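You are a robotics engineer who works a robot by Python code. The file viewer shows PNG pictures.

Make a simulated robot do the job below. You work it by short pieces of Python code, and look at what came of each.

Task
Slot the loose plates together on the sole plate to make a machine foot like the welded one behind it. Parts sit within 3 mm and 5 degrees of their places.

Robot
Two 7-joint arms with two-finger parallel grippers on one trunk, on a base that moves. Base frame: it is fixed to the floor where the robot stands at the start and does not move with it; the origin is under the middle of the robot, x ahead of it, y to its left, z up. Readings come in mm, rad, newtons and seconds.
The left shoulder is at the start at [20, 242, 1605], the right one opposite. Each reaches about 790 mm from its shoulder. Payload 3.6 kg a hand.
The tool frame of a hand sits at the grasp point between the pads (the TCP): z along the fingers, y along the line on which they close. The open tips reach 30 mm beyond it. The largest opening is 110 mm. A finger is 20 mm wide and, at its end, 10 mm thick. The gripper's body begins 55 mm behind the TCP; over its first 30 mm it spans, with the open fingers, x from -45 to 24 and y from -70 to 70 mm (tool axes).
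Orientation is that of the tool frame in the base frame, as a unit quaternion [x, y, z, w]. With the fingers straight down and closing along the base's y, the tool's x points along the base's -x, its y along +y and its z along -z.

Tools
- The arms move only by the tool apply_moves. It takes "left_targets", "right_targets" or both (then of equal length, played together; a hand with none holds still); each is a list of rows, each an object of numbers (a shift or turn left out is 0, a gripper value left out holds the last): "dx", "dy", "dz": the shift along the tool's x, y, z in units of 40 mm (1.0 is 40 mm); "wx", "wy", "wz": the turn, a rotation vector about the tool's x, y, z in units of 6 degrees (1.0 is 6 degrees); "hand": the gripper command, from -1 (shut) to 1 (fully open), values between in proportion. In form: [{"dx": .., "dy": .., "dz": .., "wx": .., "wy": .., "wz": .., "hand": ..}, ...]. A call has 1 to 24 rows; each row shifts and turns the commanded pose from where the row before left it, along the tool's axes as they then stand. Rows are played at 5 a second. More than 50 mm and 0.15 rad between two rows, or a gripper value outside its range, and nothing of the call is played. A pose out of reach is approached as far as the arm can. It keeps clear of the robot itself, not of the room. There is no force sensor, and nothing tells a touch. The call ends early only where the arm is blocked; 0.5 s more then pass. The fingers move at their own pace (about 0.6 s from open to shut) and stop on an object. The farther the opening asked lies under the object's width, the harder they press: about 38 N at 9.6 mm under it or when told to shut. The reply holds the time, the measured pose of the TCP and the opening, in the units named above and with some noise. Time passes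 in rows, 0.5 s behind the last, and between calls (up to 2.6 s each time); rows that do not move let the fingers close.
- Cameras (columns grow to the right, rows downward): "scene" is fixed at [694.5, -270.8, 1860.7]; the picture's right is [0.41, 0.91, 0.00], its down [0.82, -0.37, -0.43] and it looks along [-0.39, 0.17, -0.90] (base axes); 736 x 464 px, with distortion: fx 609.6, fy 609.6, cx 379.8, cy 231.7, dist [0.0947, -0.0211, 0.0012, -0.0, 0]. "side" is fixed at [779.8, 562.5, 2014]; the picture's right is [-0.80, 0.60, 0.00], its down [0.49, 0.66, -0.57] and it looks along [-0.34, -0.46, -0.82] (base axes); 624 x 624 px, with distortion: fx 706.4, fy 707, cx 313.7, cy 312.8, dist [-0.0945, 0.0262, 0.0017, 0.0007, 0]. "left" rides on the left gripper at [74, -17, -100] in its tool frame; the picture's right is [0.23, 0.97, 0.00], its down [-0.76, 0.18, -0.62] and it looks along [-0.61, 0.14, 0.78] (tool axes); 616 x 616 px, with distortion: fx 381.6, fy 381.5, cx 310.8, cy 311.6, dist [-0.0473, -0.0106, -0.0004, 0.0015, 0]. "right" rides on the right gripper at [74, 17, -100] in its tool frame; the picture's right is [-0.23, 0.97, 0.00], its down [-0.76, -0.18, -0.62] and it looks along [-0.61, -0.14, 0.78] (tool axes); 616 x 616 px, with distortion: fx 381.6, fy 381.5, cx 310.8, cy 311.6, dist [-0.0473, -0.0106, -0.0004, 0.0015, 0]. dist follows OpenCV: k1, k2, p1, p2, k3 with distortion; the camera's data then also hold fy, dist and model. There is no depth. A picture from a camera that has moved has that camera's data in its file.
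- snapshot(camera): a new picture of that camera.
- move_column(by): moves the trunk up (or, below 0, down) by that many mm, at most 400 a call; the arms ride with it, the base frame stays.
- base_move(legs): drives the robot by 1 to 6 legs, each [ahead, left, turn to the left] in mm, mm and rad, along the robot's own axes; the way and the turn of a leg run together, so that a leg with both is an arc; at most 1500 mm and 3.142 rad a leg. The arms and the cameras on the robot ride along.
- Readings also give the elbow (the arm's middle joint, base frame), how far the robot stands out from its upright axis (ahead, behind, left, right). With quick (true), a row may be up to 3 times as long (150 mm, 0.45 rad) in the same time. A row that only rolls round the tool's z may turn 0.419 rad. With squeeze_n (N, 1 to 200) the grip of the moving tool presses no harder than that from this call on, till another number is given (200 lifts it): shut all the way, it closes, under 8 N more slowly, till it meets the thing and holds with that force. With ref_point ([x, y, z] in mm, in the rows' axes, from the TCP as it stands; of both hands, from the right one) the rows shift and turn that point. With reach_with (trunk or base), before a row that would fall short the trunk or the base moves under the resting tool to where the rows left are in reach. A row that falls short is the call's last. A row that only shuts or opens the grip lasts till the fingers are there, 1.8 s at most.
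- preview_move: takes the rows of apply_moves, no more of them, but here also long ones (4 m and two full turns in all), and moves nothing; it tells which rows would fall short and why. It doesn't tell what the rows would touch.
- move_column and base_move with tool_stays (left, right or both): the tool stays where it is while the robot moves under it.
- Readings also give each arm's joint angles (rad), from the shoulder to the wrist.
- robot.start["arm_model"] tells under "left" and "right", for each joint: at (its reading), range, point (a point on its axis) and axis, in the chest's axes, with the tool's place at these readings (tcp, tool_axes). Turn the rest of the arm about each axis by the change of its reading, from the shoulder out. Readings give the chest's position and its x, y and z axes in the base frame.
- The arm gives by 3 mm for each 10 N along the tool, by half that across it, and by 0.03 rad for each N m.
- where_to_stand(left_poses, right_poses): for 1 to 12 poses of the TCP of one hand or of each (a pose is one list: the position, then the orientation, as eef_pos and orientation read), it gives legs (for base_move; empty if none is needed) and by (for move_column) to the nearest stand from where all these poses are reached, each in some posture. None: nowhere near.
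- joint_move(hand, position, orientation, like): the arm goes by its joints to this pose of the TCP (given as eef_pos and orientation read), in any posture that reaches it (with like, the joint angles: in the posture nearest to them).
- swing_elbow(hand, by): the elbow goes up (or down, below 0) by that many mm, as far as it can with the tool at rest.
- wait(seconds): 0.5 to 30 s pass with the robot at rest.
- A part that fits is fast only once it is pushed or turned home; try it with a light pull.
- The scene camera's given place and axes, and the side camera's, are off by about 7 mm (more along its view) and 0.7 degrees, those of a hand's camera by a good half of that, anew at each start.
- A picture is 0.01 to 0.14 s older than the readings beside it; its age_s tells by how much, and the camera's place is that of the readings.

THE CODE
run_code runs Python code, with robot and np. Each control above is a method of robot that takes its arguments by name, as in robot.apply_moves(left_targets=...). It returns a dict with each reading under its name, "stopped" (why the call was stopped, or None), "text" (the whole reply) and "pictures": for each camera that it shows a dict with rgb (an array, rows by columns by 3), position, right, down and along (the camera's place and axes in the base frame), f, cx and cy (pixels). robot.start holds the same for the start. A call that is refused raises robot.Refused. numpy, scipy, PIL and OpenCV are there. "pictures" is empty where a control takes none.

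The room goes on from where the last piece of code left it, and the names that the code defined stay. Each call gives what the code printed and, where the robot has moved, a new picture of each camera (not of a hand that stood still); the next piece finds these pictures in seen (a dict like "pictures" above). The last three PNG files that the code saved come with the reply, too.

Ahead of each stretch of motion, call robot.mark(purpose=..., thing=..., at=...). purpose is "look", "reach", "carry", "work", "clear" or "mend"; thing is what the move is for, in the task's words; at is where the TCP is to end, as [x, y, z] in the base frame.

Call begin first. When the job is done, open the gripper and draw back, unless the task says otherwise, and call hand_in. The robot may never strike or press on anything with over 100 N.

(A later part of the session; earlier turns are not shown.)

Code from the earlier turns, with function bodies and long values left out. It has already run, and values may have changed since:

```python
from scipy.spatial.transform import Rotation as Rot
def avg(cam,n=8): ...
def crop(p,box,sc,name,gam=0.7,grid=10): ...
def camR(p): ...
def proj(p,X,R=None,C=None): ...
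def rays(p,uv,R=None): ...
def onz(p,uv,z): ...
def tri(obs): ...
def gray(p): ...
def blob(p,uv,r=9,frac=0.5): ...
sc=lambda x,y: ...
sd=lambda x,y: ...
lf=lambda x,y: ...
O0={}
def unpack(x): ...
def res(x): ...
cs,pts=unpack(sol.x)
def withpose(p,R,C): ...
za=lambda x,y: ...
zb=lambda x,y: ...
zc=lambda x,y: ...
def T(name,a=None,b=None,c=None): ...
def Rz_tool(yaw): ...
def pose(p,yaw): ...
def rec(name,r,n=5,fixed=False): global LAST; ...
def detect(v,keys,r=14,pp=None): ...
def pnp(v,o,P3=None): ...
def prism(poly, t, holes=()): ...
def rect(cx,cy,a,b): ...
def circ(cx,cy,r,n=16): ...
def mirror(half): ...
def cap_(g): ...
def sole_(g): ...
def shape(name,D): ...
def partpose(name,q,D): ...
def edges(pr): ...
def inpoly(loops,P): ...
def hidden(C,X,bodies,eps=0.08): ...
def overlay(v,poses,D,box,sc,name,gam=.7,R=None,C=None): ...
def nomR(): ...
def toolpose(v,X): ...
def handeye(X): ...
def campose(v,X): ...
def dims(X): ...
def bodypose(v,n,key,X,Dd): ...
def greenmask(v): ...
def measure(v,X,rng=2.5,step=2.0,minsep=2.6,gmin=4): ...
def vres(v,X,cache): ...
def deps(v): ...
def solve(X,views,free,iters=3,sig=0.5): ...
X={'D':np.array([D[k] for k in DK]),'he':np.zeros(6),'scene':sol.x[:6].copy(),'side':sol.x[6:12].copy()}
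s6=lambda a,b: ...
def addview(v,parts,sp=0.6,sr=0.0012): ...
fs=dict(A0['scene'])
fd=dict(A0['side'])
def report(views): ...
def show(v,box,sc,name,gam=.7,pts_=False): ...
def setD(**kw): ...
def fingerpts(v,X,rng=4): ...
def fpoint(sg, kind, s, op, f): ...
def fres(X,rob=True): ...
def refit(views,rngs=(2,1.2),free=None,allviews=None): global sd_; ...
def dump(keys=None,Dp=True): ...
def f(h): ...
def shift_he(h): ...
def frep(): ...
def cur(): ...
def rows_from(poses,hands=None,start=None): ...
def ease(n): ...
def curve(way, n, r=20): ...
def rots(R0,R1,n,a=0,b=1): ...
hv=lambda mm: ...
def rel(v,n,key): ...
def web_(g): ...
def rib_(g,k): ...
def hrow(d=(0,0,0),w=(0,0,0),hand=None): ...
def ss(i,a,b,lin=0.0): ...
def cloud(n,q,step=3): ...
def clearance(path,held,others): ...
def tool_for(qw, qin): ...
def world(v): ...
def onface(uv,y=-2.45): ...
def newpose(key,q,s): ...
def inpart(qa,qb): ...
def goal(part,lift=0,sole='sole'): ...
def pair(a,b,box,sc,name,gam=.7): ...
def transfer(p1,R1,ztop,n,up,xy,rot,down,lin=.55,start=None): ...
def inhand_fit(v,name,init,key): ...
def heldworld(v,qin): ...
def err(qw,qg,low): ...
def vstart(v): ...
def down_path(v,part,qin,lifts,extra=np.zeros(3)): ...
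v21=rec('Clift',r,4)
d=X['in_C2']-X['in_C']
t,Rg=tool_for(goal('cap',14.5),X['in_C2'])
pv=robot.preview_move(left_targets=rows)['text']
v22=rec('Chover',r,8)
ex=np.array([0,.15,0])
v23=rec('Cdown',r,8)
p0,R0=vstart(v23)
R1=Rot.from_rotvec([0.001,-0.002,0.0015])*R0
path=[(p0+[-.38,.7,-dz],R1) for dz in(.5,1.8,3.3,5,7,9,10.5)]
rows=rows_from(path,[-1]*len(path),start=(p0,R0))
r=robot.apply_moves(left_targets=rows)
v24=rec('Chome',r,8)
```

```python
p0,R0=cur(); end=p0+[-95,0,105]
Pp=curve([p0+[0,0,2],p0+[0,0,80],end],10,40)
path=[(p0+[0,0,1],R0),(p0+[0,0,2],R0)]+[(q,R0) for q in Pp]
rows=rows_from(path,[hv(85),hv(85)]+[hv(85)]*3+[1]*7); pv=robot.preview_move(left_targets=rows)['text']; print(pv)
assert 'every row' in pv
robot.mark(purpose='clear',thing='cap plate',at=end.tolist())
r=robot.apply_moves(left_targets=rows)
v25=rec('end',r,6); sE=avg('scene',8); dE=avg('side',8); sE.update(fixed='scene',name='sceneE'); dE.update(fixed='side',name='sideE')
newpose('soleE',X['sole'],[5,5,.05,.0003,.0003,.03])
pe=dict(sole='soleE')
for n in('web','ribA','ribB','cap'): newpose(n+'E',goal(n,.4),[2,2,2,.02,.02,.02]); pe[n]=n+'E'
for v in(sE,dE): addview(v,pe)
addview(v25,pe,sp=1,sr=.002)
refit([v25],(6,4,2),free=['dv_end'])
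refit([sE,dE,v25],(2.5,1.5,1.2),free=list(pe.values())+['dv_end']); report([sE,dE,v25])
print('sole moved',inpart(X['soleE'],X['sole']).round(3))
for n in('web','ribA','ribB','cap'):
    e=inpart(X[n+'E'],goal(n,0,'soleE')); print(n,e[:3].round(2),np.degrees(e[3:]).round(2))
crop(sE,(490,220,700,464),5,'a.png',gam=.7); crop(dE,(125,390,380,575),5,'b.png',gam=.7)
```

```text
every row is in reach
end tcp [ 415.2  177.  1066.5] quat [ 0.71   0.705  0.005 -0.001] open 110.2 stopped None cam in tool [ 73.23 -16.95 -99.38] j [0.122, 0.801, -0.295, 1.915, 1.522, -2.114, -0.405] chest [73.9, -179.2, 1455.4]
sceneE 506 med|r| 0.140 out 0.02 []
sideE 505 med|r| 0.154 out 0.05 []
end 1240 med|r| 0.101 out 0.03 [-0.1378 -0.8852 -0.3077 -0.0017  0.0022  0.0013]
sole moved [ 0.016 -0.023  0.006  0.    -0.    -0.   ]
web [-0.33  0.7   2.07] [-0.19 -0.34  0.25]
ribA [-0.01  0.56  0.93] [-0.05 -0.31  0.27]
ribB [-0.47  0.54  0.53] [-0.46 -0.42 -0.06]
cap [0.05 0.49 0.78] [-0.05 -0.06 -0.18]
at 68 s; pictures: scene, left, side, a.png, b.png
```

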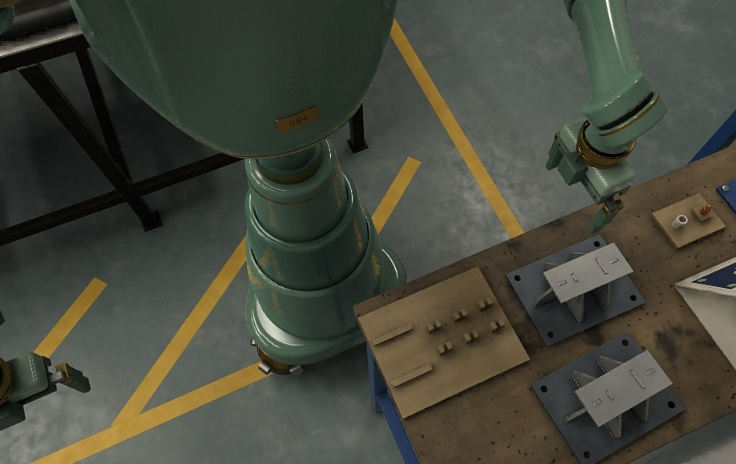

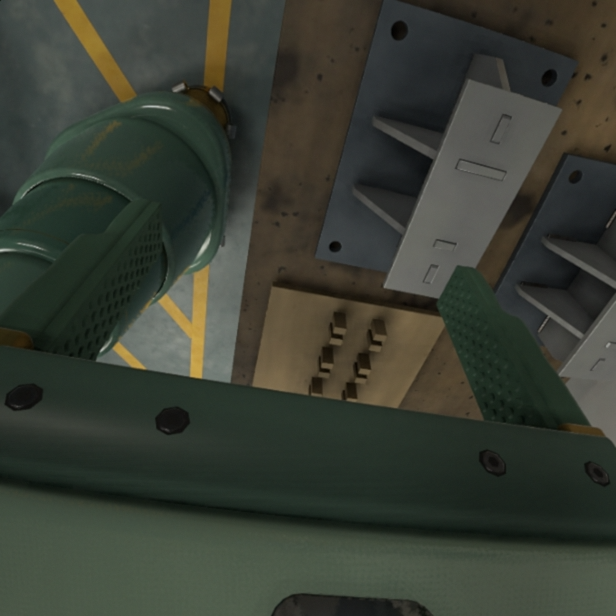

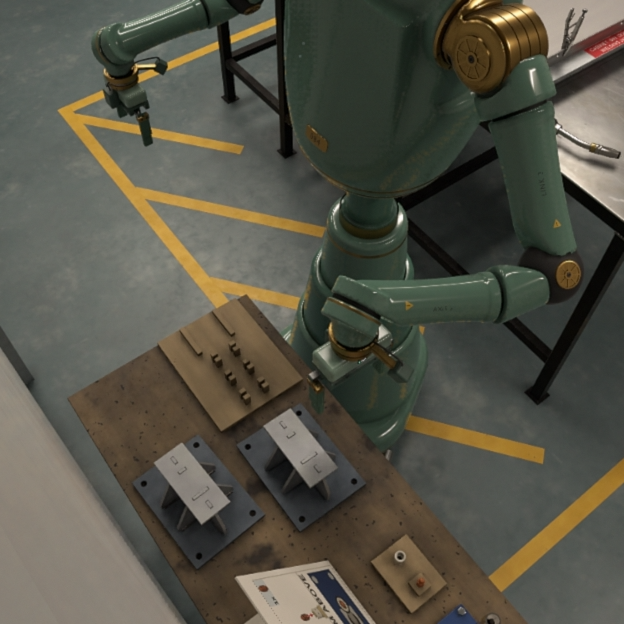

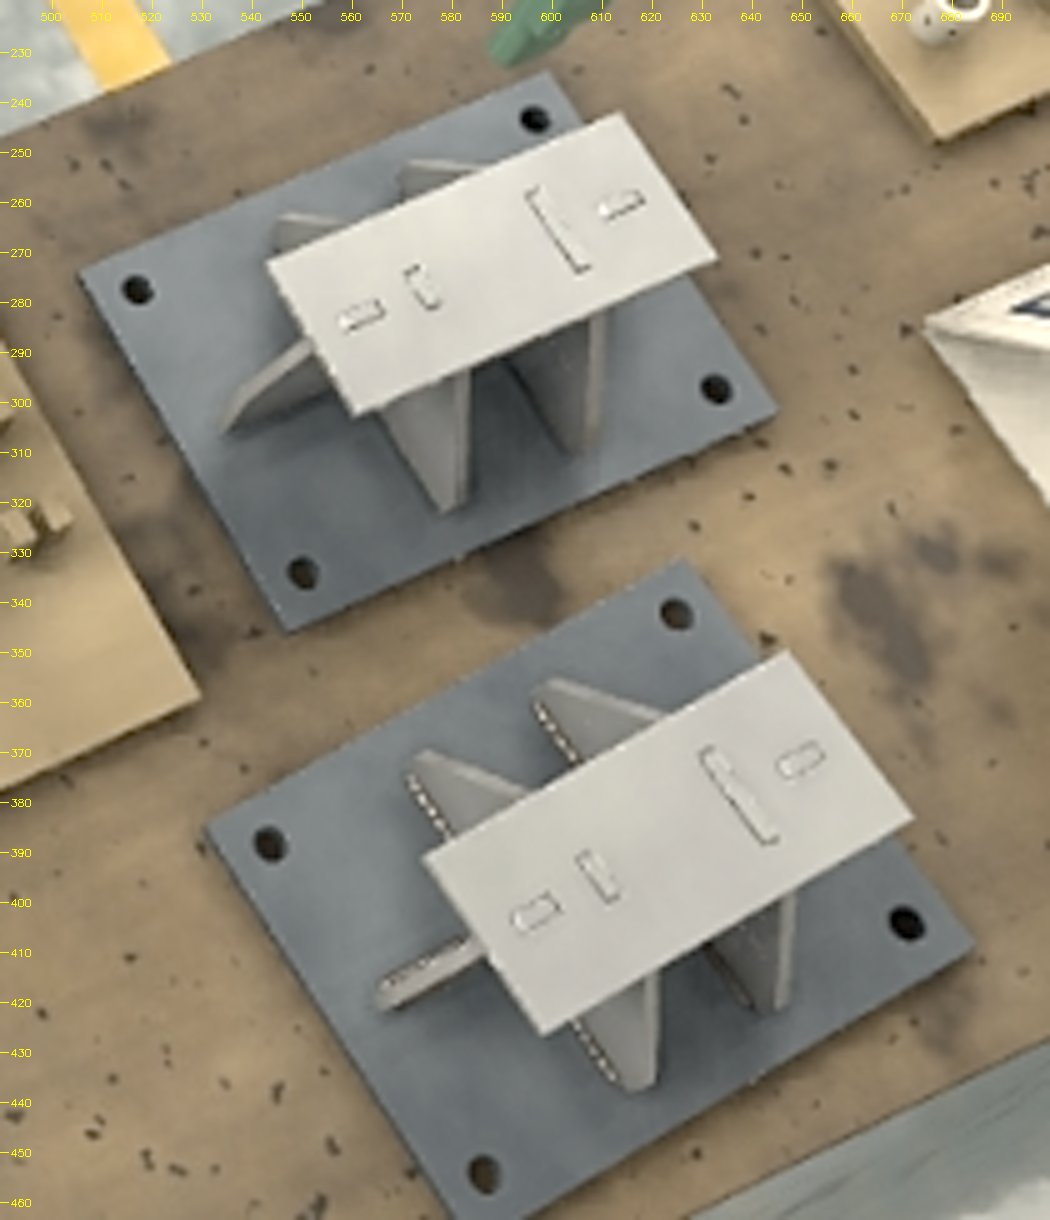

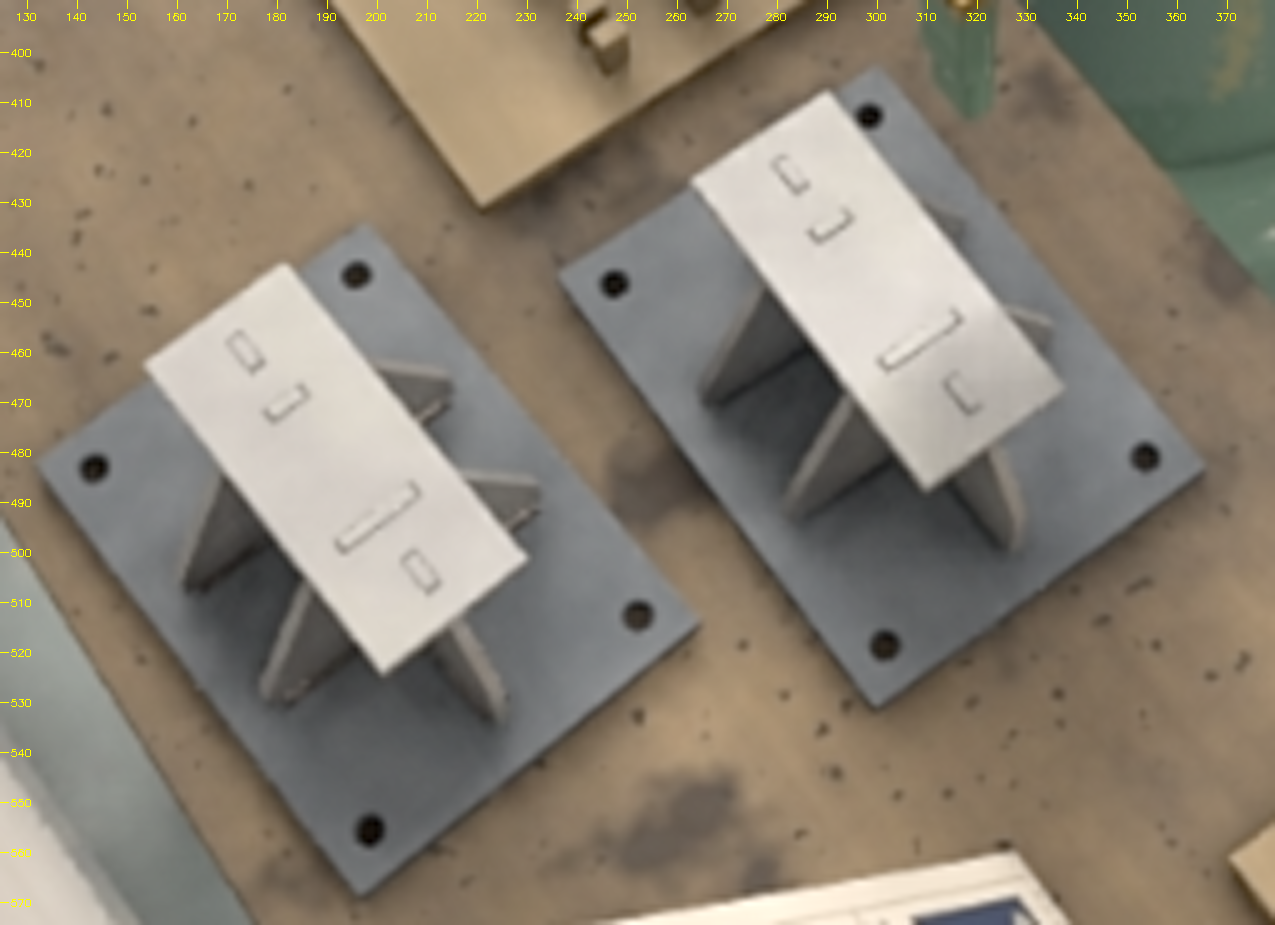

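```python
yaw=np.arctan2(-(pts['m_nl']-pts['m_nr'])[0],(pts['m_nl']-pts['m_nr'])[1])
cm=np.mean([pts[k] for k in('m_nr','m_nl','m_fr','m_fl')],0)
cm=np.mean([tri([(world(fs),O0[k]['scene']),(world(fd),O0[k]['side'])])[0] for k in('m_nr','m_nl','m_fr','m_fl')],0); print(cm,yaw)
newpose('soleM',np.r_[cm[:2],X['sole'][2],0,0,yaw],[5,5,1,.0005,.0005,.03]); pm=dict(sole='soleM')
for n in('web','ribA','ribB','cap'): newpose(n+'M',goal(n,.5,'soleM'),[2,2,2,.005,.005,.02]); pm[n]=n+'M'
sM=dict(sE); dM=dict(dE); sM['name']='sceneM'; dM['name']='sideM'
for v in(sM,dM): addview(v,pm)
refit([sM,dM],(3,2,1.2),free=['soleM','capM']); report([sM,dM])
print('welded cap',inpart(X['capM'],goal('cap',0,'soleM')).round(2),'sole z',X['soleM'][2].round(2),X['soleE'][2].round(2))
print('new cap   ',inpart(X['capE'],goal('cap',0,'soleE')).round(2), 'cap tops z',X['capM'][2].round(2),X['capE'][2].round(2))
```

```text
[684.67908913 123.80003694 868.46888789] 0.07097825140032092
sceneM 508 med|r| 0.201 out 0.03 []
sideM 541 med|r| 0.145 out 0.02 []
welded cap [-0.32  0.29  0.57 -0.    0.   -0.  ] sole z 868.82 867.98
new cap    [ 0.05  0.49  0.78 -0.   -0.   -0.  ] cap tops z 943.81 943.18
at 68 s; pictures: none, as the robot has not moved
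```

Request:
hand_in()

```text
Handed in.
```

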